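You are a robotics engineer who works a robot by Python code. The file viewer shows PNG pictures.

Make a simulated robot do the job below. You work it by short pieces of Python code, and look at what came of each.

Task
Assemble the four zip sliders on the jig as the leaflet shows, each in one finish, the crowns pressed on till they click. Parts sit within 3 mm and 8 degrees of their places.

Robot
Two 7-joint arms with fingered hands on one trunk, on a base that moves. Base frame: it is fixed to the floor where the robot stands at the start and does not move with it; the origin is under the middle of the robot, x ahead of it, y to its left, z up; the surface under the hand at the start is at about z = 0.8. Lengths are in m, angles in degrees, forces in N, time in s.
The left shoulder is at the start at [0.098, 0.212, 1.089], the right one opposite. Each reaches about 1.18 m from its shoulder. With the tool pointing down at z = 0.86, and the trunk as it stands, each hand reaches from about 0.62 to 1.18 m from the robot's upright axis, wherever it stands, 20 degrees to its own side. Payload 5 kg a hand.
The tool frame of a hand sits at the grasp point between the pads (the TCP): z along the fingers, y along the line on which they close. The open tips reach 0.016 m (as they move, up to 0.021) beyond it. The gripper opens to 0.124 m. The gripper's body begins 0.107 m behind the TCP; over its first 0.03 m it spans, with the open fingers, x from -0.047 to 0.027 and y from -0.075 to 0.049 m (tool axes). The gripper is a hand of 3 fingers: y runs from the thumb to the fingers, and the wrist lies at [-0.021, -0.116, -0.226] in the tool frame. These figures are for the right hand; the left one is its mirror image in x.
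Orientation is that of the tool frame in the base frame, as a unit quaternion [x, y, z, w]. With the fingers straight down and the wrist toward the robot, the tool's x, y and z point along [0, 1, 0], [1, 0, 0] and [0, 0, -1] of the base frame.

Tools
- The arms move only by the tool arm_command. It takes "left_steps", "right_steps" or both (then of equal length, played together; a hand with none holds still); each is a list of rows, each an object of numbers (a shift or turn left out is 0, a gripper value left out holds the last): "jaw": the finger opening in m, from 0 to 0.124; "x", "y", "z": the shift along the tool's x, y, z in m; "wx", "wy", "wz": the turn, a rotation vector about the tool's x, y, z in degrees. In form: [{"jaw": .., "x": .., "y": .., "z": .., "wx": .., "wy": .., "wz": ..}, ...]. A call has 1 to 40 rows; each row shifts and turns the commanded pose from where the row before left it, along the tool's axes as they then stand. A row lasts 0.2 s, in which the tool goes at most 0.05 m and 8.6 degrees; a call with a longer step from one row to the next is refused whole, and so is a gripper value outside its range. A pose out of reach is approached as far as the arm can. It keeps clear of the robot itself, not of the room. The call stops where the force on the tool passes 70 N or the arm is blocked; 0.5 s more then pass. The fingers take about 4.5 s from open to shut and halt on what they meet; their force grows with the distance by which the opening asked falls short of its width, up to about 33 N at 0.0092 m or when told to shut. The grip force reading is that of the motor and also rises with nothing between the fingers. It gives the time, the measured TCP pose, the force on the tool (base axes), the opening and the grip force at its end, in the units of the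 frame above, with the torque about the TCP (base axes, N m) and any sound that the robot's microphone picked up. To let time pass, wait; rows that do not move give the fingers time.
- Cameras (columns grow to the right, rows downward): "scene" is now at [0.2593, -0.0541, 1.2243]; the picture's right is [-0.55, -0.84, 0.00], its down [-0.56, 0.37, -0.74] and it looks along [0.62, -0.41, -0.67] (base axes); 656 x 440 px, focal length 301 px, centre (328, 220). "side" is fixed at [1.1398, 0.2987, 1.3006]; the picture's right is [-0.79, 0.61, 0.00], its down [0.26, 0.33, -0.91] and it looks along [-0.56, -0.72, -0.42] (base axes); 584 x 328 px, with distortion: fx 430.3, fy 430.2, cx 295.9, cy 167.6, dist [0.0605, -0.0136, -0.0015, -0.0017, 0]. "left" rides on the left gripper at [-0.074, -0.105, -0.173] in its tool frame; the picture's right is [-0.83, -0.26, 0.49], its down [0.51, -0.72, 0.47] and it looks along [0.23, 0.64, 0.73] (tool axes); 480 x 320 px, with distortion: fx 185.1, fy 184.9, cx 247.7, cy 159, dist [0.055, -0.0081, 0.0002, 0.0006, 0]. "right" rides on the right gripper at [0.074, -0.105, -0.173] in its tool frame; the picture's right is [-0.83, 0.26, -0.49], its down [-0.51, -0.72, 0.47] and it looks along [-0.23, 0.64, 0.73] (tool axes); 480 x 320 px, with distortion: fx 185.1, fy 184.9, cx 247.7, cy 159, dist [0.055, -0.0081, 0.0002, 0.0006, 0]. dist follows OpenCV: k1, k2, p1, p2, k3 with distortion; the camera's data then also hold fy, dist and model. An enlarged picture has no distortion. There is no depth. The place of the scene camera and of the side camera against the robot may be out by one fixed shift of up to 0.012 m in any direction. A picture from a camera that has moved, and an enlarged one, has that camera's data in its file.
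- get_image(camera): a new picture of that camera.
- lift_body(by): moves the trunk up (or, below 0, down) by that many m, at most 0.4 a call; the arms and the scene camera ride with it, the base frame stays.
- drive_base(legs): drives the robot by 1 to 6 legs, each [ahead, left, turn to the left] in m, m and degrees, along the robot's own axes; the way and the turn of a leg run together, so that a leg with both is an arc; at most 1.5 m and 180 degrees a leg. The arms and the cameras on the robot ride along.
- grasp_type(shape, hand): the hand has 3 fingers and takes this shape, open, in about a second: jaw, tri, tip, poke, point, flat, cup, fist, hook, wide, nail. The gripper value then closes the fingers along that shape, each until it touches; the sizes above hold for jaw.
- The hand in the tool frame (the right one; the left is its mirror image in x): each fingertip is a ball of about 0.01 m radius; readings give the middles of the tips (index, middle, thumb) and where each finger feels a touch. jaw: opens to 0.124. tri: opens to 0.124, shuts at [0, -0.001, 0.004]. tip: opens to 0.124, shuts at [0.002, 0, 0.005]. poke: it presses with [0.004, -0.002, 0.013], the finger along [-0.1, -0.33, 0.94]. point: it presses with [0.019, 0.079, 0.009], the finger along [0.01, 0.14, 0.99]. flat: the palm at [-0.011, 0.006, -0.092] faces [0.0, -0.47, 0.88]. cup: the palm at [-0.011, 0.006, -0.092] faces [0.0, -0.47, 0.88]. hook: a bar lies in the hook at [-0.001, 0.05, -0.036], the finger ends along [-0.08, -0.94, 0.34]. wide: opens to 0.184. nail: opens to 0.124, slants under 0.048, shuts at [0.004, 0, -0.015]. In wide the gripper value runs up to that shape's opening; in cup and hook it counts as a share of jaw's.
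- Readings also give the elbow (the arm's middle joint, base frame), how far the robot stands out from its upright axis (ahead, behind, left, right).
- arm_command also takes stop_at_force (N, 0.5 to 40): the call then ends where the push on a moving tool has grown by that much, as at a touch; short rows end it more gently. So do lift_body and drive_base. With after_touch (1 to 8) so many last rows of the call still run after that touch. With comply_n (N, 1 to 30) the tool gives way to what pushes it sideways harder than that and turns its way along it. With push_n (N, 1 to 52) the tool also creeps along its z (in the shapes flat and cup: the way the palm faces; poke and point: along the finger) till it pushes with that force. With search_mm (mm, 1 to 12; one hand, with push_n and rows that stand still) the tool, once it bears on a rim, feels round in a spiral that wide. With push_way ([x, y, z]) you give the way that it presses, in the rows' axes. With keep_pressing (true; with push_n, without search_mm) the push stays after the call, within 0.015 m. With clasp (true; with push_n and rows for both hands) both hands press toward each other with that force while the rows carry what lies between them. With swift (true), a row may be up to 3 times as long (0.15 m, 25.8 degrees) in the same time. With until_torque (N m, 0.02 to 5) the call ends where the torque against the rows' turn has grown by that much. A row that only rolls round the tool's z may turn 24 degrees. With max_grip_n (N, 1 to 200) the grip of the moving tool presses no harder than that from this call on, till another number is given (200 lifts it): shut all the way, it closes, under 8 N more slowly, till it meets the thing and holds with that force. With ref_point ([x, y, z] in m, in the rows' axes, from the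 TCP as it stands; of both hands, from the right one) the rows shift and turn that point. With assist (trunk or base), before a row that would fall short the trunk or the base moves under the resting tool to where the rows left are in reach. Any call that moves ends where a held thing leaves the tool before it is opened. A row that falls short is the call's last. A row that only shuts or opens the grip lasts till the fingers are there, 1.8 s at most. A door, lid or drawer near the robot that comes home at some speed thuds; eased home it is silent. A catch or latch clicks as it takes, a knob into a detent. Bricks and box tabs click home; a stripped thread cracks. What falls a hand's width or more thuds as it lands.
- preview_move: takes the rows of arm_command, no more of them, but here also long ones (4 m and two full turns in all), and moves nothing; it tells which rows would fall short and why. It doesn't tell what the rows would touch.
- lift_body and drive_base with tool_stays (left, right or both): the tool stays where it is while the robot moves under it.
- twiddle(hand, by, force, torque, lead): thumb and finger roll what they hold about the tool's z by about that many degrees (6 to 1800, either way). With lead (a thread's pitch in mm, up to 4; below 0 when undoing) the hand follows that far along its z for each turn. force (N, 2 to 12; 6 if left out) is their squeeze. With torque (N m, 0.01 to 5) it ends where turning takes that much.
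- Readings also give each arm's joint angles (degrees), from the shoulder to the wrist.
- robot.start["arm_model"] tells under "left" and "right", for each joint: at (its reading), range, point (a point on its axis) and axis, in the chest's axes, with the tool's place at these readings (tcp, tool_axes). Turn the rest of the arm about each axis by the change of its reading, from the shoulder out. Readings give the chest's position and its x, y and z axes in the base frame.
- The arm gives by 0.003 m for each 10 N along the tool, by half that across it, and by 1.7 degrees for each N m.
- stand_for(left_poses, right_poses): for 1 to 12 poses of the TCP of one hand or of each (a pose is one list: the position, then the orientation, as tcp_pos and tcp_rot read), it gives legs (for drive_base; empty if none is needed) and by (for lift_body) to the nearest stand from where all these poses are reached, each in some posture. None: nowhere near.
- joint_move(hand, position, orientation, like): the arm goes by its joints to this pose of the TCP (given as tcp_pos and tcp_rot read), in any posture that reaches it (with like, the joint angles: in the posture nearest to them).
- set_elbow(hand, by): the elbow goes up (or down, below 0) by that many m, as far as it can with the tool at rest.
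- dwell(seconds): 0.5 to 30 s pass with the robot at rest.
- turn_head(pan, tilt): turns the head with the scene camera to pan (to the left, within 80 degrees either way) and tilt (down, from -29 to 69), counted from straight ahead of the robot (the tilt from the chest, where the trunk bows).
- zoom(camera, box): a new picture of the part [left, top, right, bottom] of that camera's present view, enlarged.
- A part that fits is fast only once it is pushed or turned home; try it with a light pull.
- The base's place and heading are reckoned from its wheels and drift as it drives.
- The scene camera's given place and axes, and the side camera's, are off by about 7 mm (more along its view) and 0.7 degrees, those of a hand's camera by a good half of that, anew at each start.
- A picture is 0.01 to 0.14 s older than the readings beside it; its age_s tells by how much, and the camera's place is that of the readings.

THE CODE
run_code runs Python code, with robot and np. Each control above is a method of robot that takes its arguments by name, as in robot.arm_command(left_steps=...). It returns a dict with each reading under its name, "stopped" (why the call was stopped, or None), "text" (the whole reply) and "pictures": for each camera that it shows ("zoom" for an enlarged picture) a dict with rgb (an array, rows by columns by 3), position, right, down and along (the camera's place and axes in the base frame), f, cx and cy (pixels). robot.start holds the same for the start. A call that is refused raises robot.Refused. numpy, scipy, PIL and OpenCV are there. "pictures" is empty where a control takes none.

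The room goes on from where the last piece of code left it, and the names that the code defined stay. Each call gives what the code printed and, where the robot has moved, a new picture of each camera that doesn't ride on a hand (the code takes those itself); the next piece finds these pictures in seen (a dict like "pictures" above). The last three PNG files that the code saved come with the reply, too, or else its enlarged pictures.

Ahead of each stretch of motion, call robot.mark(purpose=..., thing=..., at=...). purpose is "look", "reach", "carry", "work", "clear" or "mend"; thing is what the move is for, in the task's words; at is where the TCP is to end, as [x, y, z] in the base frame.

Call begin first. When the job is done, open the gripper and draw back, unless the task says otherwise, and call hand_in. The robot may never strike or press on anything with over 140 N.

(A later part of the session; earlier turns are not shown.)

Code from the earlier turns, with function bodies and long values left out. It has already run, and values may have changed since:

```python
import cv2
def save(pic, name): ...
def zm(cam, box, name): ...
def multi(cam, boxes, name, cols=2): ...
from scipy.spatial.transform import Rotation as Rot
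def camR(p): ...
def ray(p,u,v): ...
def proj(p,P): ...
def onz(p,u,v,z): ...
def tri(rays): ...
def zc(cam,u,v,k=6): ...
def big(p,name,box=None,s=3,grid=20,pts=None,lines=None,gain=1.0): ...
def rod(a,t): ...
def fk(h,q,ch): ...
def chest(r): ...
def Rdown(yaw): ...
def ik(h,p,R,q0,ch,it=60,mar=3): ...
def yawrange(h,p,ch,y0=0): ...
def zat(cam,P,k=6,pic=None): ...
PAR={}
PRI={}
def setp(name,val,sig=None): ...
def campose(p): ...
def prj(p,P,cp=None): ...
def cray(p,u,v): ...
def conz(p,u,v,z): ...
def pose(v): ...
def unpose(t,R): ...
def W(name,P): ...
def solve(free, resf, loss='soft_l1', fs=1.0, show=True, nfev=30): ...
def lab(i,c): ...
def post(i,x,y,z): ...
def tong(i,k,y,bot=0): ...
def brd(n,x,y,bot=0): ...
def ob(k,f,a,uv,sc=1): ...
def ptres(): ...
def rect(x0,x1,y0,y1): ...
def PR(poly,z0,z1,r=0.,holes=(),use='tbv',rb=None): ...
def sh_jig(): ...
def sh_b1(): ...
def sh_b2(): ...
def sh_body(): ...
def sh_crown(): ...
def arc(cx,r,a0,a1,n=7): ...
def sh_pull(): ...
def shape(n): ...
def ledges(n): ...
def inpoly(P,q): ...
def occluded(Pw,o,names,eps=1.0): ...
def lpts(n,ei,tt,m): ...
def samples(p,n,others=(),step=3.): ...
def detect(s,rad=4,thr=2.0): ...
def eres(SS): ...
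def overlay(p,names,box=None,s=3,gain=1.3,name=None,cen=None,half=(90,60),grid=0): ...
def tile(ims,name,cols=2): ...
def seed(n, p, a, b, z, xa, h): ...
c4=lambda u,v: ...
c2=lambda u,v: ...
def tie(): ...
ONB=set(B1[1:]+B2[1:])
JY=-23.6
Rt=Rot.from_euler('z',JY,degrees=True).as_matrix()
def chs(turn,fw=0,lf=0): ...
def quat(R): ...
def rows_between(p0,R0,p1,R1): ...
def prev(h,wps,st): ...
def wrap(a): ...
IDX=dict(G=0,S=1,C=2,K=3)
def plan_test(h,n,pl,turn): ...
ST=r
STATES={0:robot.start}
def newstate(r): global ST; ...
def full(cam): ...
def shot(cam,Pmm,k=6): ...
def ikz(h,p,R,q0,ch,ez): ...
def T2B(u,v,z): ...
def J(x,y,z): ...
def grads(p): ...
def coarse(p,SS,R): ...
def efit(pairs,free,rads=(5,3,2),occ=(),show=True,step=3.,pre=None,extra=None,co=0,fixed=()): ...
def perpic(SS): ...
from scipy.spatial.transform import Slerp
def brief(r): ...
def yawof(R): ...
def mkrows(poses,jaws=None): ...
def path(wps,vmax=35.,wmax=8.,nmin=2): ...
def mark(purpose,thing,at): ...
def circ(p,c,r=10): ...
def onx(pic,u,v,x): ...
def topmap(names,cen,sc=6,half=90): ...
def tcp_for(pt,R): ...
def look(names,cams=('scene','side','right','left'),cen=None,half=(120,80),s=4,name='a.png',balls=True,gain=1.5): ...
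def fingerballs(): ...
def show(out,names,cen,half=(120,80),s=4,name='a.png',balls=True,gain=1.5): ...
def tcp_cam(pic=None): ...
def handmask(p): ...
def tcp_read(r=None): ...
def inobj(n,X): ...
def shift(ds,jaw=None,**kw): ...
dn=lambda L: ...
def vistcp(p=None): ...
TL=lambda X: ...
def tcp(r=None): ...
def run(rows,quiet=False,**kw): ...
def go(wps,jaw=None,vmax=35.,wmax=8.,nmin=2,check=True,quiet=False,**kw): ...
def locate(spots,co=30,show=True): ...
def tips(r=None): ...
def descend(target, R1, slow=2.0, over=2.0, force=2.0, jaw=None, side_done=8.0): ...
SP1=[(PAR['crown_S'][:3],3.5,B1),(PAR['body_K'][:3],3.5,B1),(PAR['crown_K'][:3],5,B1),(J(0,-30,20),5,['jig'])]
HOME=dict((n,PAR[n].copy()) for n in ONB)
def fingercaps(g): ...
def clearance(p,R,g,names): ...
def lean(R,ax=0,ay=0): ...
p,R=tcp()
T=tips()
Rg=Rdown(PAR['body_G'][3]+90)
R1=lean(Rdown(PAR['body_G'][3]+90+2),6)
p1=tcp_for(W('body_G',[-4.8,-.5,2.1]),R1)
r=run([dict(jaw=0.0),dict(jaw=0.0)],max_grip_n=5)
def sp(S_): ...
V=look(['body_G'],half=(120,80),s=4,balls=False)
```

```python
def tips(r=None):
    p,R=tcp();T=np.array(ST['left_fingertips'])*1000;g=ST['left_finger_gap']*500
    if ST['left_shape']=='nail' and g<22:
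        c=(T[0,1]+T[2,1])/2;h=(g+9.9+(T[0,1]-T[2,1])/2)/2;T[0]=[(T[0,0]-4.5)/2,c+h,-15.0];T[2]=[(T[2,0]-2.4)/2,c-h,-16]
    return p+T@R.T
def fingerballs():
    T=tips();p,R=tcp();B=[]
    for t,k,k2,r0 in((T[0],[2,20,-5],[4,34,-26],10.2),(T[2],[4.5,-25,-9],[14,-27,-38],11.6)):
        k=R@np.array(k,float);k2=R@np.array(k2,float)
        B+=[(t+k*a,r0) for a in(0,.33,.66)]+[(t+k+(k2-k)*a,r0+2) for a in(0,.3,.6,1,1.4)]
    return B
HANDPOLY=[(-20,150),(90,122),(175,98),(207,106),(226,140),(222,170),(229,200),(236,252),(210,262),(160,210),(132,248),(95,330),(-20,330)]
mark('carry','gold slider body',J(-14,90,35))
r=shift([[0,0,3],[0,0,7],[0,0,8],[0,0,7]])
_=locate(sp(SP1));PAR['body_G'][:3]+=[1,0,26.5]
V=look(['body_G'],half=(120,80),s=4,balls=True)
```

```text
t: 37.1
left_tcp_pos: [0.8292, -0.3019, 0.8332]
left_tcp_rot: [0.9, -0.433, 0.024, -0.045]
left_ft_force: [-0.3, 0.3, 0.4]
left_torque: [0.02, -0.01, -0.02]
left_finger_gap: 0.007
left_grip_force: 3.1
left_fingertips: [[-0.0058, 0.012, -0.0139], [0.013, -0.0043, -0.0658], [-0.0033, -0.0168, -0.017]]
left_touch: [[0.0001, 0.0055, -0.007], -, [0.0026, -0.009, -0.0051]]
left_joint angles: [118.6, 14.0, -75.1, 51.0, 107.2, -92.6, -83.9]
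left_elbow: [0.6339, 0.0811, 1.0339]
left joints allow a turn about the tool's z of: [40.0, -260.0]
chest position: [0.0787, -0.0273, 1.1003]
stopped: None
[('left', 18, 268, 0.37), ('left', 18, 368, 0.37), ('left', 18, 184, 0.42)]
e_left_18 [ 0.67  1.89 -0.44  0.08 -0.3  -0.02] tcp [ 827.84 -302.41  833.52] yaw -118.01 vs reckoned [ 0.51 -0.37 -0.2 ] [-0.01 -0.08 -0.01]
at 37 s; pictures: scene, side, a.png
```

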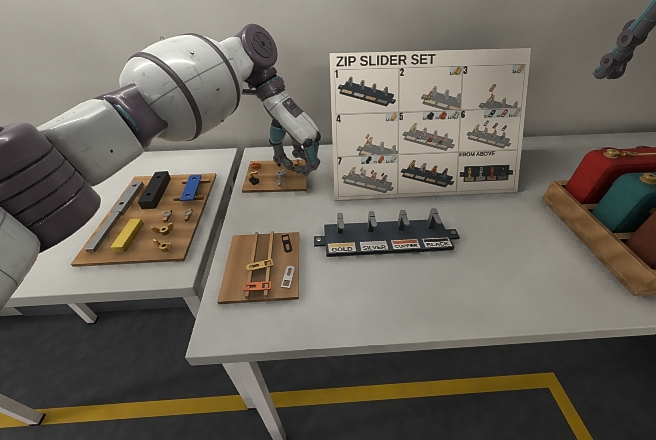

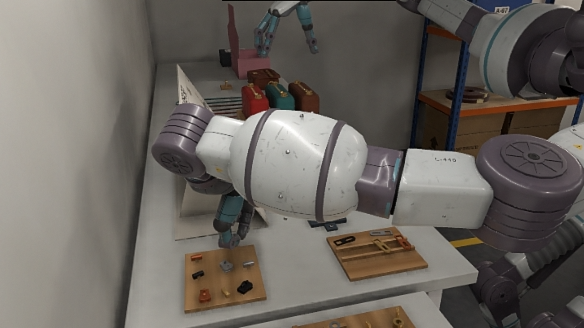

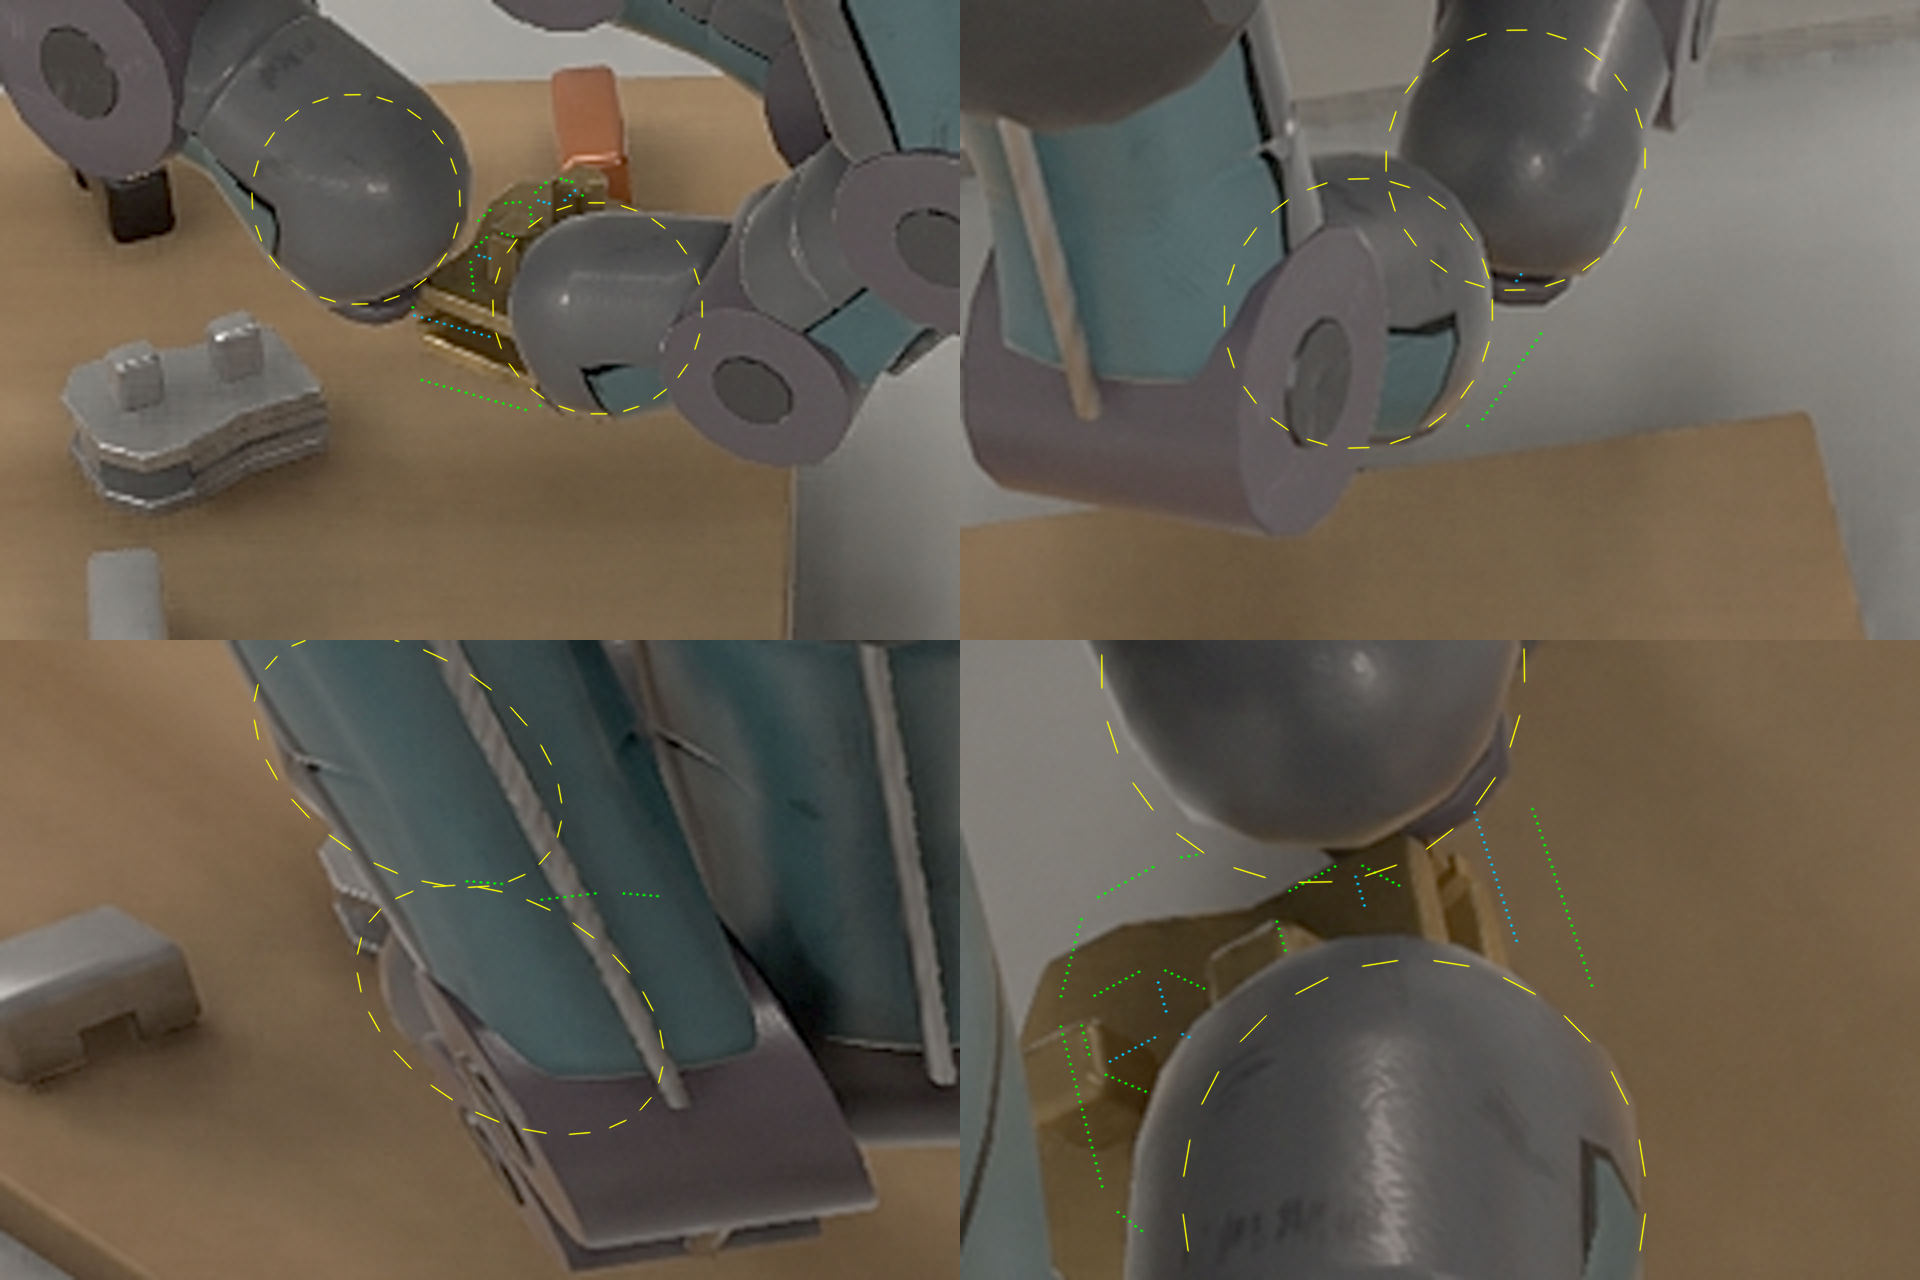

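```python
def fitballs(V):
    # refine the two fingertip balls from their outlines
    T=tips();p,R=tcp();out=[]
    for t,r0,ax in((T[0],9.1,R@np.array([.1,.96,-.25])),(T[2],10.7,R@np.array([.17,-.93,-.33]))):
        best=t.copy();rng=np.random.default_rng(0);D=[]
        for c,pic in V.items():
            if c=='right':continue
            o,Rc=campose(pic);d=(t-o)/np.linalg.norm(t-o);a=np.cross(d,[0,0,1.]);a/=np.linalg.norm(a);b=np.cross(d,a);th=np.linspace(0,2*np.pi,90,endpoint=False)
            n=np.cos(th)[:,None]*a+np.sin(th)[:,None]*b;n=n[n@ax<0.05];uv=prj(pic,t+r0*n);nr=prj(pic,t+(r0+.1)*n)-uv;nr/=np.linalg.norm(nr,axis=1)[:,None]
            Jc=np.stack([prj(pic,t+e)[0]-prj(pic,t)[0] for e in np.eye(3)]);D.append((grads(pic),uv,np.c_[nr[:,0]**2,2*nr[:,0]*nr[:,1],nr[:,1]**2],Jc))
        X=rng.normal(0,.9,(3000,3));sc=-(X**2).sum(1)*2
        for G,uv,N,Jc in D:
            q=np.round(uv[None]+(X@Jc)[:,None]).astype(int);g=G[np.clip(q[...,1],0,G.shape[0]-1),np.clip(q[...,0],0,G.shape[1]-1)]
            sc+=np.minimum(np.sqrt(np.maximum((g*N).sum(-1),0)),5).sum(1)
        out.append(t+X[np.argsort(-sc)[:15]].mean(0))
    B=[]
    for t,k,k2,r0 in((out[0],[2,20,-5],[4,34,-26],9.7),(out[1],[4.5,-25,-9],[14,-27,-38],11.3)):
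        k=R@np.array(k,float);k2=R@np.array(k2,float)
        B+=[(t+k*a,r0) for a in(0,.17,.33,.5,.66)]+[(t+k+(k2-k)*a,r0+2) for a in(0,.3,.6,1,1.4)]
    for pic in V.values():pic['balls']=B;pic.pop('_gm',None)
    return out
def gmasked(p):
    if '_gm' not in p:
        G=grads(p);h,w=G.shape[:2];o,R=campose(p);u,v=np.meshgrid(np.arange(w),np.arange(h));d=np.stack([(u+.5-p['cx'])/p['f'],(v+.5-p['cy'])/p['f'],np.ones_like(u)],-1)@R.T;d/=np.linalg.norm(d,axis=-1)[...,None]
        M=np.zeros((h,w),bool)
        for c,r in p.get('balls',[]):M|=((c-o)@(c-o)-(d@(c-o))**2)<r*r
        M8=M.astype(np.uint8);k=max(3,int(1.3*p['f']/np.linalg.norm(tcp()[0]-o))+2);edge=M&~cv2.erode(M8,np.ones((2*k+1,2*k+1),np.uint8)).astype(bool)
        G=G.copy();G[edge]*=0.05;p['_gm']=G
    return p['_gm']
def search(V,n,sig,cen=(0,0,0),rounds=3,occ=(),cams=None,seed=0):
    rng=np.random.default_rng(seed);sig=np.array(sig,float)
    for it in range(rounds):
        t,R=pose(PAR[n]);c=W(n,cen);D=[]
        for cam,p in V.items():
            if cams and cam not in cams:continue
            s=samples(p,n,occ,2.5)
            if s is None:continue
            X=W(n,lpts(n,s['ei'],s['tt'],s['m']));Jc=[prj(p,X+R[:,i]*.1)-s['uv'] for i in range(3)]+[prj(p,X+np.cross(R[:,i],X-c)*np.radians(.1))-s['uv'] for i in range(3)];nr=s['nr']
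            D.append((gmasked(p),s['uv'],np.c_[nr[:,0]**2,2*nr[:,0]*nr[:,1],nr[:,1]**2],np.array(Jc)*10,np.sqrt(s['w'])))
        def score(X):
            sc=-.5*((X/np.maximum(sig,1e-6))**2).sum(1)*3
            for G,uv,N,Jc,w in D:
                q=np.round(uv[None]+np.einsum('ki,ijl->kjl',X,Jc)).astype(int);g=G[np.clip(q[...,1],0,G.shape[0]-1),np.clip(q[...,0],0,G.shape[1]-1)]
                a=np.maximum((g*N).sum(-1),0);sc=sc+(np.minimum(np.sqrt(a),4)*(a/(g[...,0]+g[...,2]+1e-3))**2*w).sum(1)
            return sc
        X=rng.normal(0,1,(5000,6))*sig;sc=score(X)
        for f in(.4,.25,.15,.08):
            j=np.argsort(-sc)[:60];Y=np.repeat(X[j],30,0)+rng.normal(0,1,(1800,6))*sig*f;X=np.r_[X[j],Y];sc=np.r_[sc[j],score(Y)]
        x=X[sc.argmax()];dR=Rot.from_rotvec(R@np.radians(x[3:])).as_matrix();PAR[n][:]=unpose(c+R@x[:3]+dR@(t-c),dR@R);sig=sig*.6
    return sc.max()
CEN={'body':(-9,0,5),'crown':(0,0,4),'pull':(20,0,1.5)}
def inhand(n):
    p,R=tcp();t,Rb=pose(PAR[n]);return (t-p)@R,R.T@Rb
def fitheld(V,n,sig=(1.5,1.5,1.5,4,4,3),occ=(),cams=('scene','side','left','right'),free=None,draw=(),half=(120,80),s=4,name='a.png'):
    b=fitballs(V);c=CEN[n.split('_')[0]];sc=search(V,n,sig,c,occ=occ,cams=cams)
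    PRI[n]=(PAR[n].copy(),np.array([1,1,1,3,3,3.]));SS=efit([(V[k],[n]) for k in V if k in cams],{n:free},(2,1.5),occ=occ,step=2);del PRI[n];perpic(SS)
    t,Rr=inhand(n);print('score',round(sc),'in tool',np.round(t,2),'balls',np.round(inobj(n,b),1).tolist())
    if name:show(V,[n]+list(draw),W(n,c),half,s,name,balls=False)
fitheld(V,'body_G',(3,1.5,2,4,5,3))
```

```text
n 202 median|r| 0.31
  body_G [ 826.21 -297.76  835.58  124.43   -2.07   -5.93] +- [0.09 0.1  0.13 0.37 0.39 0.41]
[('scene', 18, 75, 0.36), ('right', 18, 9, 0.76), ('left', 18, 118, 0.46)]
score 540 in tool [-4.65 -1.82 -1.88] balls [[0.3, 14.0, 13.1], [-1.1, -14.3, 15.3]]
at 37 s; pictures: a.png
```

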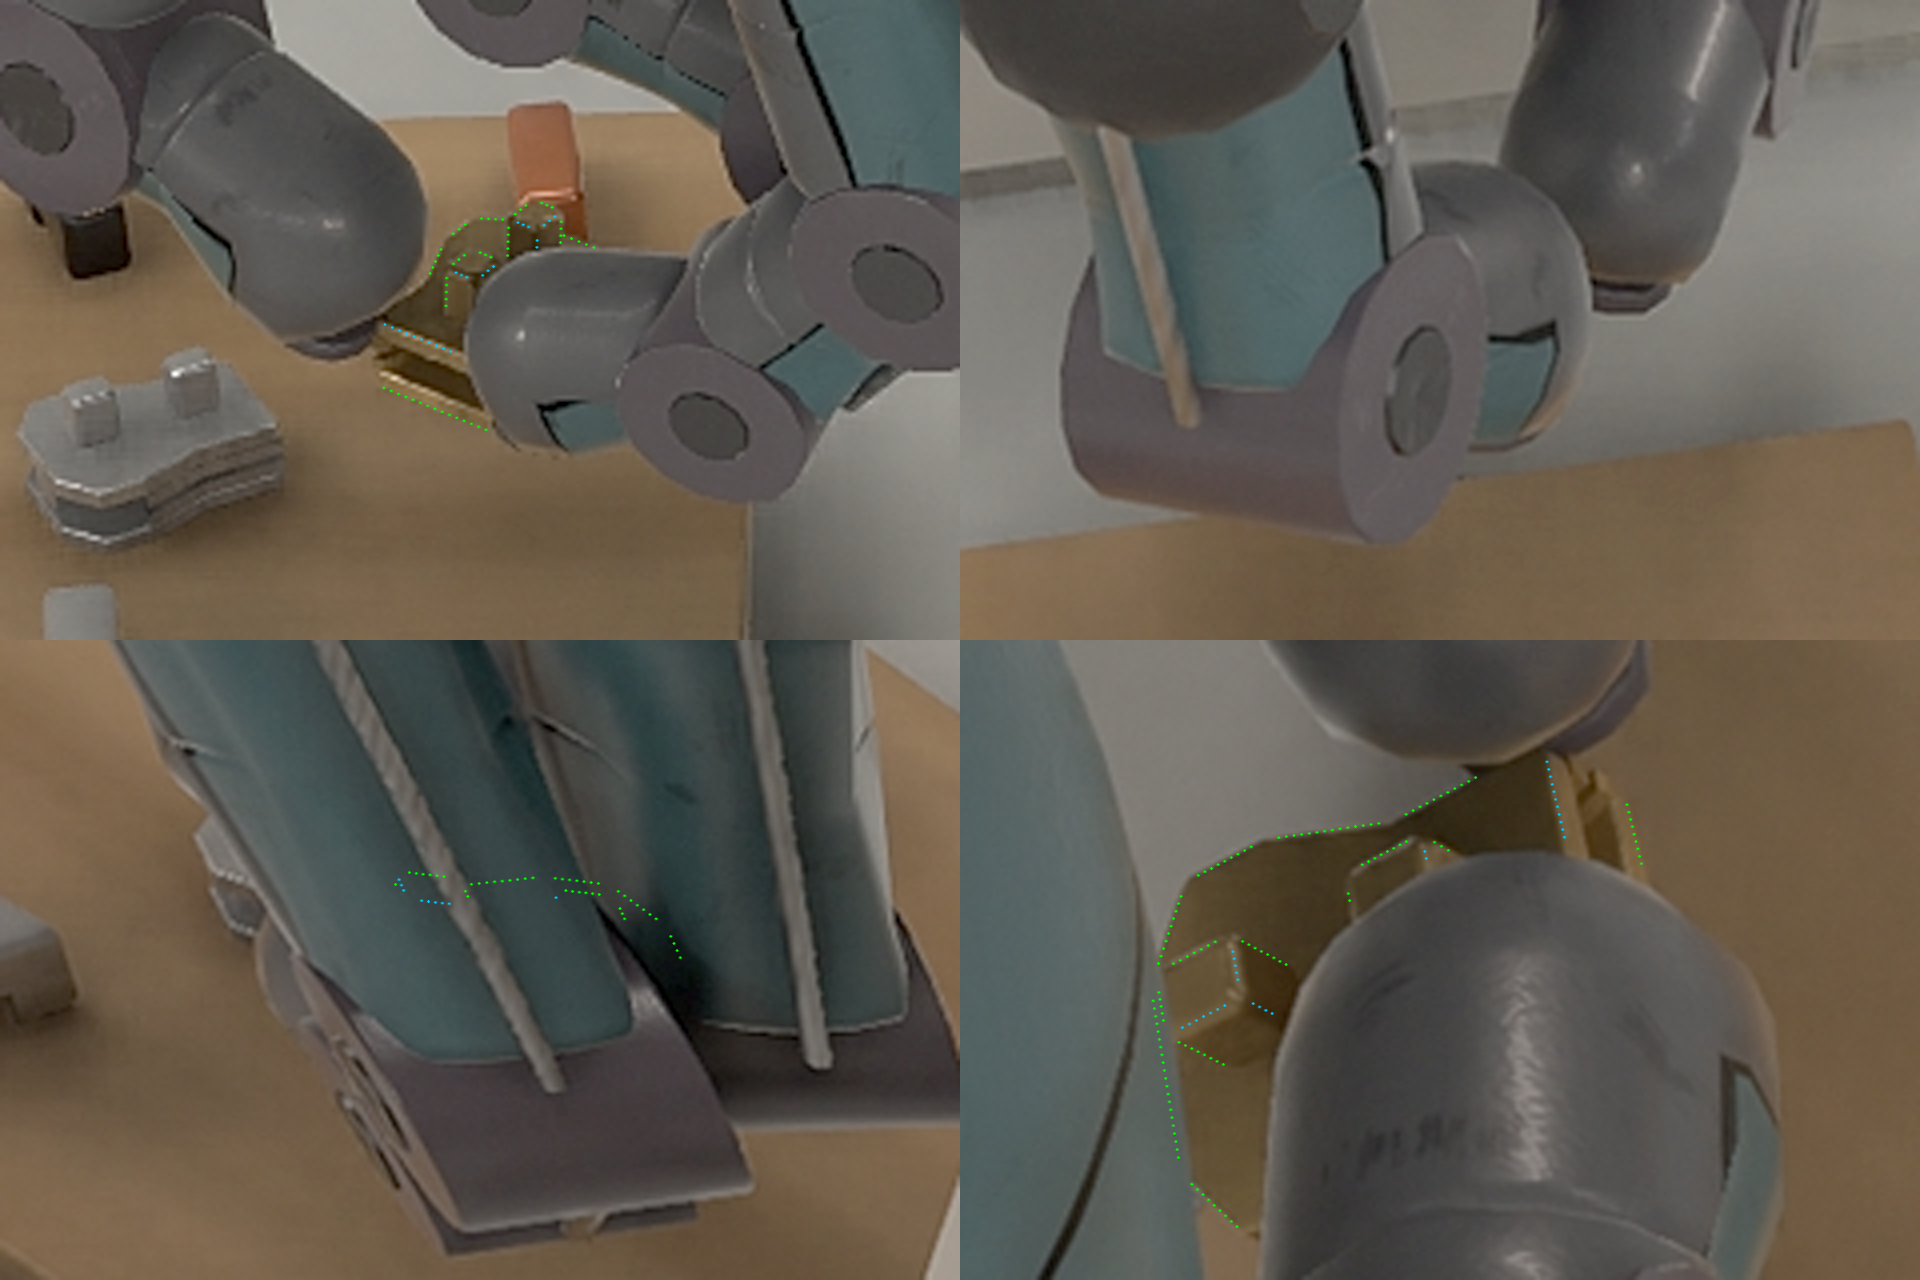

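```python
V18=V;old=PAR['body_G'].copy();e=PAR['e_left_18'].copy()
r=robot.dwell(seconds=0.5);newstate(r);brief(r)
_=locate(sp(SP1));V=look(['body_G'])
fitheld(V,'body_G',(1,.5,.5,2,2,2),cams=('scene','left'));print(PAR['body_G']-old)
```

```text
t: 37.6
left_tcp_pos: [0.8293, -0.3018, 0.8331]
left_tcp_rot: [0.9, -0.433, 0.023, -0.046]
left_ft_force: [-0.2, 0.6, -0.2]
left_mean force: [-0.25, 0.22, -0.37]
left_torque: [0.06, 0.01, 0.0]
left_finger_gap: 0.0071
left_grip_force: 2.8
left_fingertips: [[-0.0058, 0.012, -0.0139], [0.0121, -0.0043, -0.0652], [-0.0033, -0.0168, -0.017]]
left_touch: [[-0.0003, 0.0046, -0.0075], -, [0.0018, -0.0097, -0.0065]]
left_joint angles: [118.6, 14.0, -75.1, 51.0, 107.2, -92.7, -83.9]
left_elbow: [0.6375, 0.0814, 1.0355]
chest position: [0.0787, -0.0273, 1.1003]
stopped: None
[('left', 19, 266, 0.32), ('left', 19, 370, 0.36), ('left', 19, 184, 0.36)]
e_left_19 [ 0.72  1.85 -0.49  0.07 -0.31 -0.04] tcp [ 827.84 -302.32  833.36] yaw -118.04 vs reckoned [ 0.    0.09 -0.16] [ 0.01 -0.   -0.03]
n 194 median|r| 0.26
  body_G [ 826.11 -297.12  835.96  124.1    -4.92   -6.62] +- [0.09 0.12 0.16 0.41 0.44 0.45]
[('scene', 19, 66, 0.36), ('left', 19, 128, 0.45)]
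score 508 in tool [-5.14 -2.13 -2.41] balls [[0.3, 14.1, 12.7], [-0.8, -14.2, 14.6]]
[-0.1075  0.6341  0.3893 -0.3261 -2.8468 -0.6919]
at 38 s; pictures: scene, side, a.png
```

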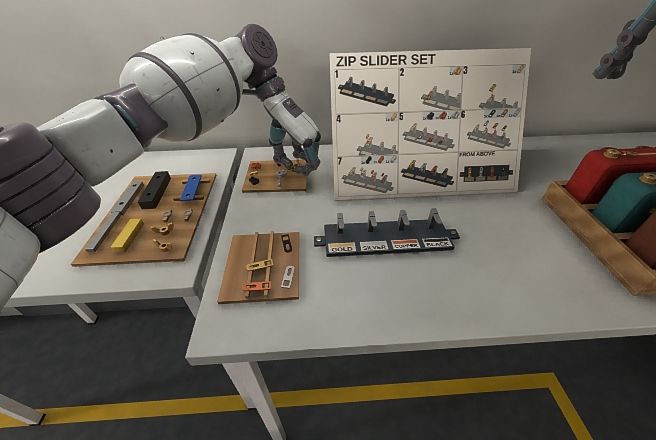

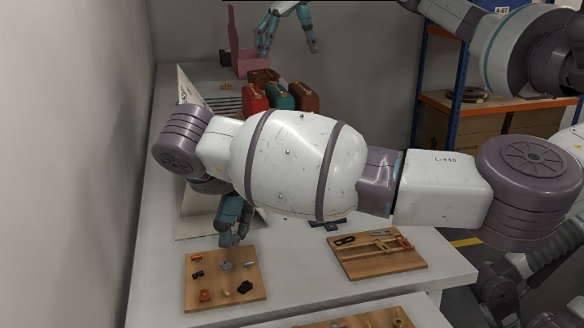

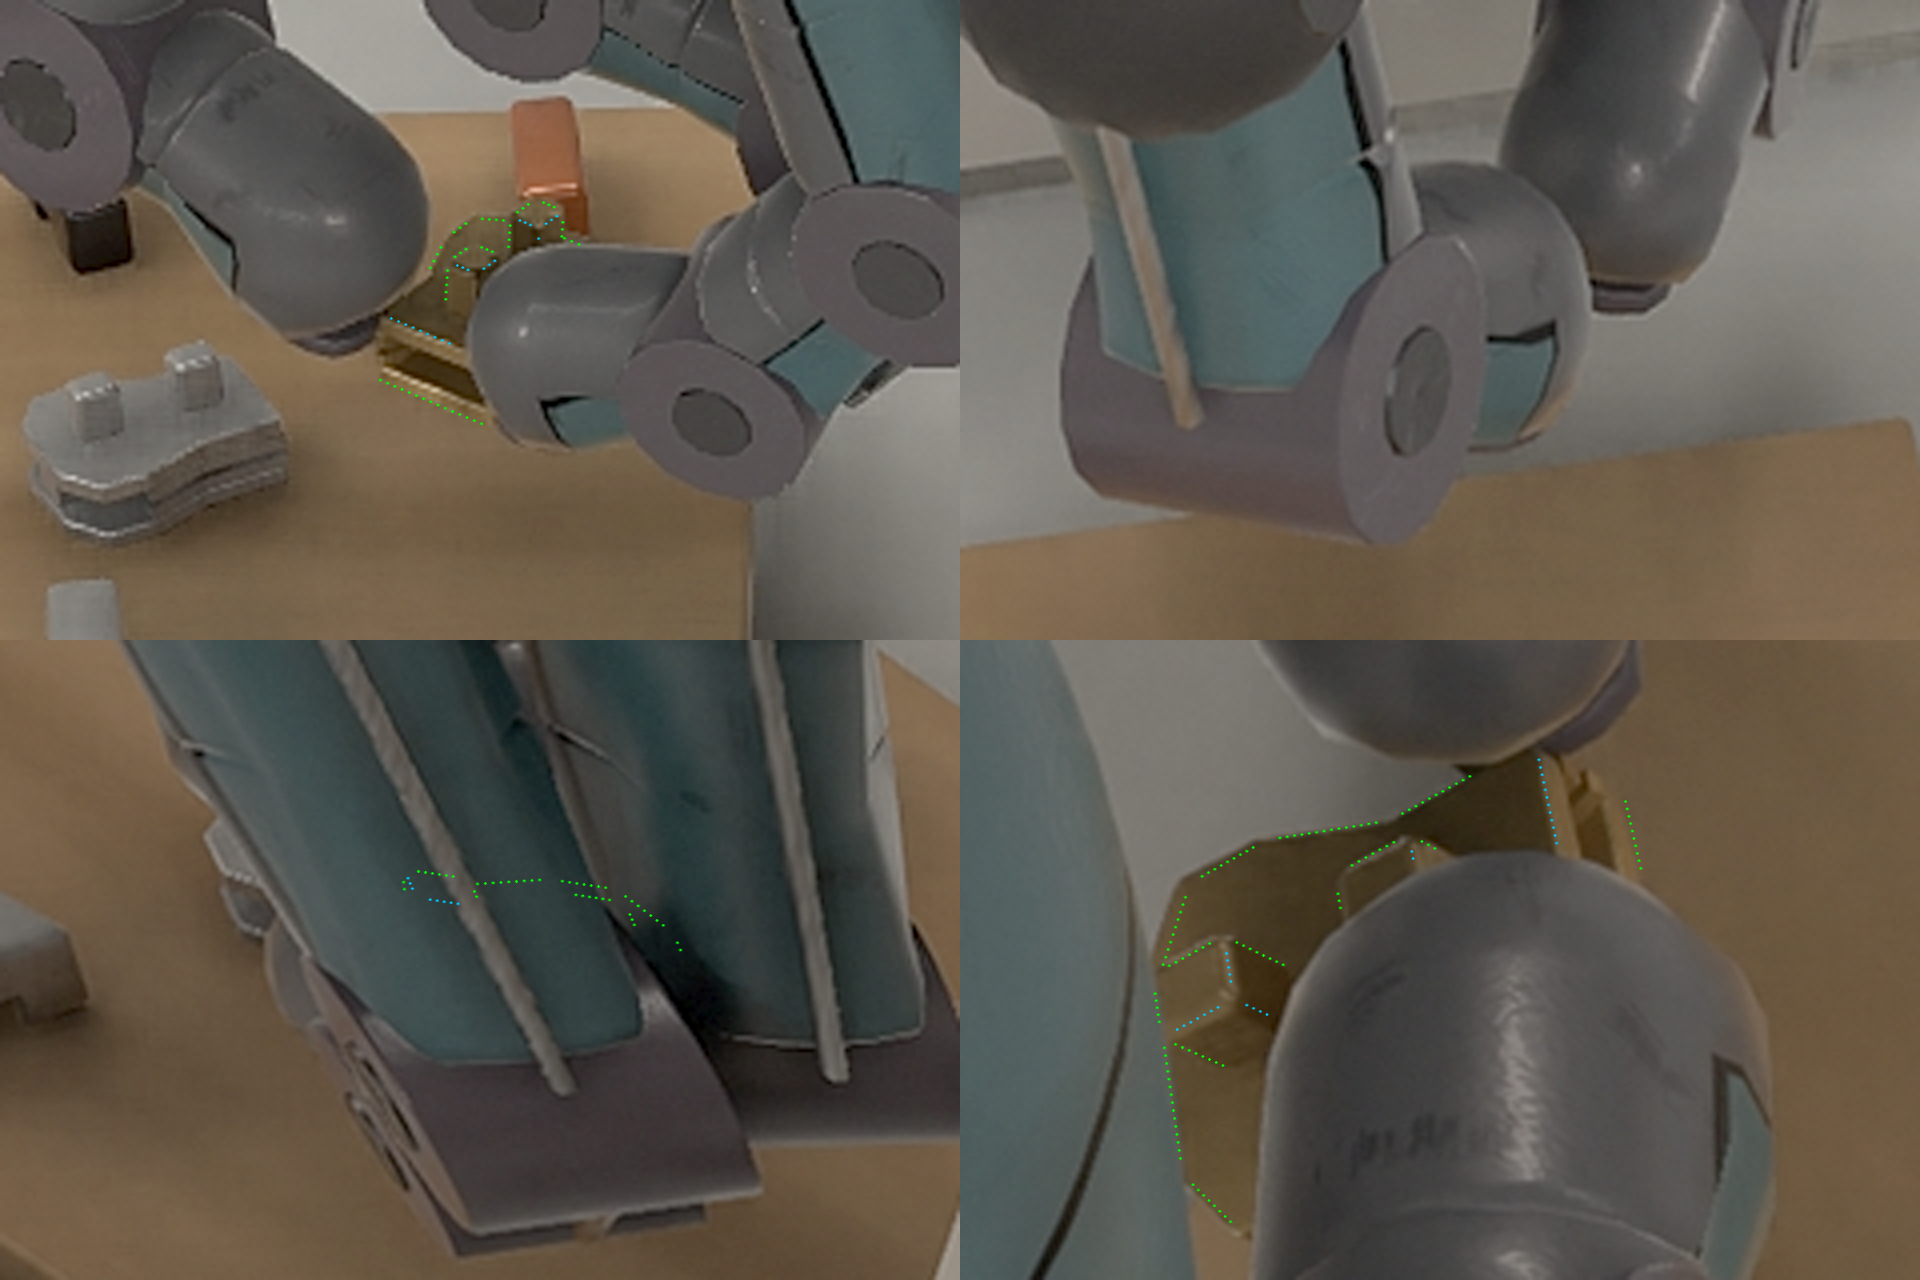

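```python
HELD={}
def hold(n): HELD['n']=n;HELD['t'],HELD['R']=inhand(n)
def tool_for(t,Rb):
    R=Rb@HELD['R'].T;return np.array(t)-R@HELD['t'],R
def follow():
    p,R=tcp();PAR[HELD['n']][:]=unpose(p+R@HELD['t'],R@HELD['R'])
def RJ(): return pose(PAR['jig'])[1]
def YP(c): return (1.5-IDX[c])*PAR['jigs'][0]
def ZB(): return PAR['jigs'][4]-PAR['jigs'][5]/2-PAR['bodys'][8]/2
def injig(n):
    t,R=pose(PAR[n]);v=unpose(inobj('jig',t),RJ().T@R);v[1]-=YP(n[-1]);return v
hold('body_G');p,R=tcp()
pe,Re=tool_for(J(-35,YP('G'),ZB()),RJ());print(pe@Rt,yawof(Re))
wps=[(T2B(860,56,852),lean(Rdown(-108+JY),5)),(T2B(790,52,865),lean(Rdown(-50+JY),3,-2)),(T2B(700,35,868),lean(Rdown(25+JY),1,-4)),(pe+T2B(-3,10,10),Rot.from_euler('z',-12,degrees=True).as_matrix()@Re),(pe,Re)]
print(Rot.from_matrix(Rdown(yawof(Re)+JY).T@Re).as_rotvec(degrees=True))
ps=path(wps,25,6.5);rows=mkrows(ps);print(len(rows),robot.preview_move(left_steps=rows)['text'])
```

```text
[648.3724 -33.8868 844.639 ] 94.84137824323477
[-0.9776  4.5308 -0.0387]
35 every row is in reach
left fingertips at the last pose, as now bent (base frame): [[0.591, -0.28, 0.859], [0.572, -0.291, 0.911], [0.579, -0.306, 0.862]]
at 38 s; pictures: scene, side
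```

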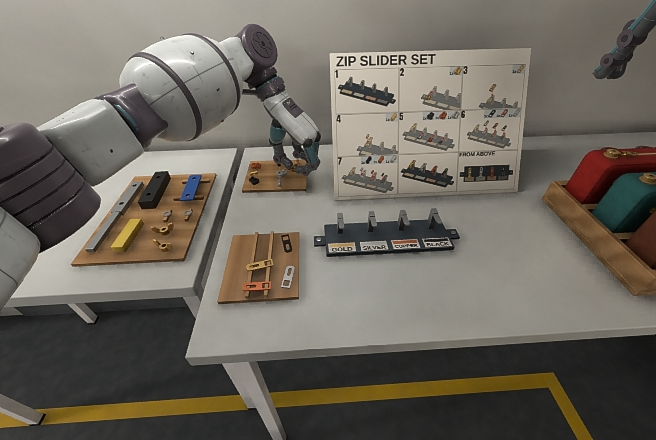

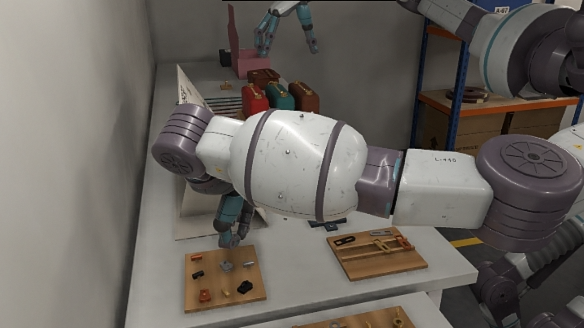

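```python
def simq(ps,q=None):
    q=np.array(ST['left_joint angles'] if q is None else q,float);ch=chest(ST);out=[]
    for p_,R_ in ps:
        q,ok=ik('left',p_/1000,R_,q,ch,mar=1);out.append((q,fk('left',q,ch)[2][3]@Rt,ok))
    return out
a,Ra=tcp_read(STATES[3]);b,Rb=tcp_read(STATES[4]);sl=Slerp([0,1],Rot.from_matrix([Ra,Rb]))
o=simq([(a+(b-a)*t,sl(t).as_matrix()) for t in np.linspace(0,1,40)],STATES[3]['left_joint angles']);print(np.round(o[-1][0]),o[-1][1],STATES[4]['left_joint angles'])
wps=[(T2B(860,56,852),lean(Rdown(-108+JY),5)),(T2B(790,52,865),lean(Rdown(-50+JY),3,2)),(T2B(700,35,868),lean(Rdown(25+JY),1,4)),(pe+T2B(-3,10,10),Rot.from_euler('z',-12,degrees=True).as_matrix()@Re),(pe,Re)]
for q,e,ok in simq(path(wps,25,6.5))[::3]:print(np.round(q),np.round(e,2),ok)
```

```text
[123.  13. -73.  47. 114. -97. -82.] [0.5534 0.3255 1.0752] [122.8, 13.2, -71.7, 47.3, 112.8, -97.0, -81.4]
[118.  16. -75.  55. 107. -91. -80.] [0.55 0.34 1.04] True
[117.  25. -74.  72. 104. -79. -55.] [0.52 0.41 1.03] True
[118.  31. -76.  85.  96. -69. -30.] [0.5  0.46 1.03] True
[119.  35. -80.  96.  84. -63.  -1.] [0.48 0.49 1.05] True
[121.  37. -82. 104.  69. -66.  28.] [0.47 0.5  1.06] True
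[122.  36. -84. 111.  59. -76.  55.] [0.48 0.49 1.06] True
[123.  32. -85. 114.  54. -90.  77.] [0.49 0.47 1.07] True
[ 123.   28.  -85.  115.   54. -105.   97.] [0.51 0.44 1.06] True
[ 127.   22.  -90.  113.   63. -114.  120.] [0.53 0.39 1.1 ] True
[ 135.   15. -100.  108.   79. -114.  144.] [0.55 0.34 1.16] True
[ 138.    9. -104.  101.   93. -114.  163.] [0.55 0.29 1.18] True
[ 148.    2. -118.   94.  112. -101.  171.] [0.54 0.23 1.26] True
at 38 s; pictures: none, as the robot has not moved
```

```python
mark('carry','gold slider body',pe)
go(wps,vmax=25,wmax=6.5)
big(full('left'),'b.png',s=2,grid=0,gain=1.3)
def SPJ(c):
    y=YP(c);return [(J(-15,y,25),4,['jig']),(J(-20,y-60,20),4,['jig']),(J(-20,y+60 if c!='G' else y-120,20),4,['jig'])]
_=locate(SPJ('G'));follow();V=look(['body_G','jig'],balls=False)
```

```text
t: 44.9
left_tcp_pos: [0.5802, -0.2895, 0.8464]
left_tcp_rot: [0.163, 0.986, 0.013, -0.042]
left_ft_force: [0.3, -0.6, 0.8]
left_torque: [-0.02, -0.01, 0.0]
left_finger_gap: 0.0065
left_grip_force: 3.3
left_fingertips: [[-0.0058, 0.012, -0.0139], [0.0131, -0.0049, -0.0691], [-0.0028, -0.017, -0.0161]]
left_touch: [[-0.0004, 0.0046, -0.0066], -, [0.0018, -0.0094, -0.0058]]
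left_joint angles: [147.5, 2.8, -116.6, 94.2, 111.1, -102.8, 170.9]
left_elbow: [0.5852, 0.0023, 1.2476]
left joints allow a turn about the tool's z of: [340.0, -30.0]
chest position: [0.0783, -0.0272, 1.1002]
stopped: None
rows 34 read err mm [-2.64  1.34  4.04] deg [ 0.08  0.47 -0.09]
[('left', 20, 334, 0.22), ('left', 20, 414, 0.17), ('left', 20, 291, 0.15)]
e_left_20 [ 2.59 -0.35 -1.39 -0.1   0.03 -0.05] tcp [ 580.56 -289.86  847.1 ] yaw 94.69 vs reckoned [-0.02  0.76  2.46] [-0.02  0.5  -0.14]
at 45 s; pictures: scene, side, b.png, a.png
```

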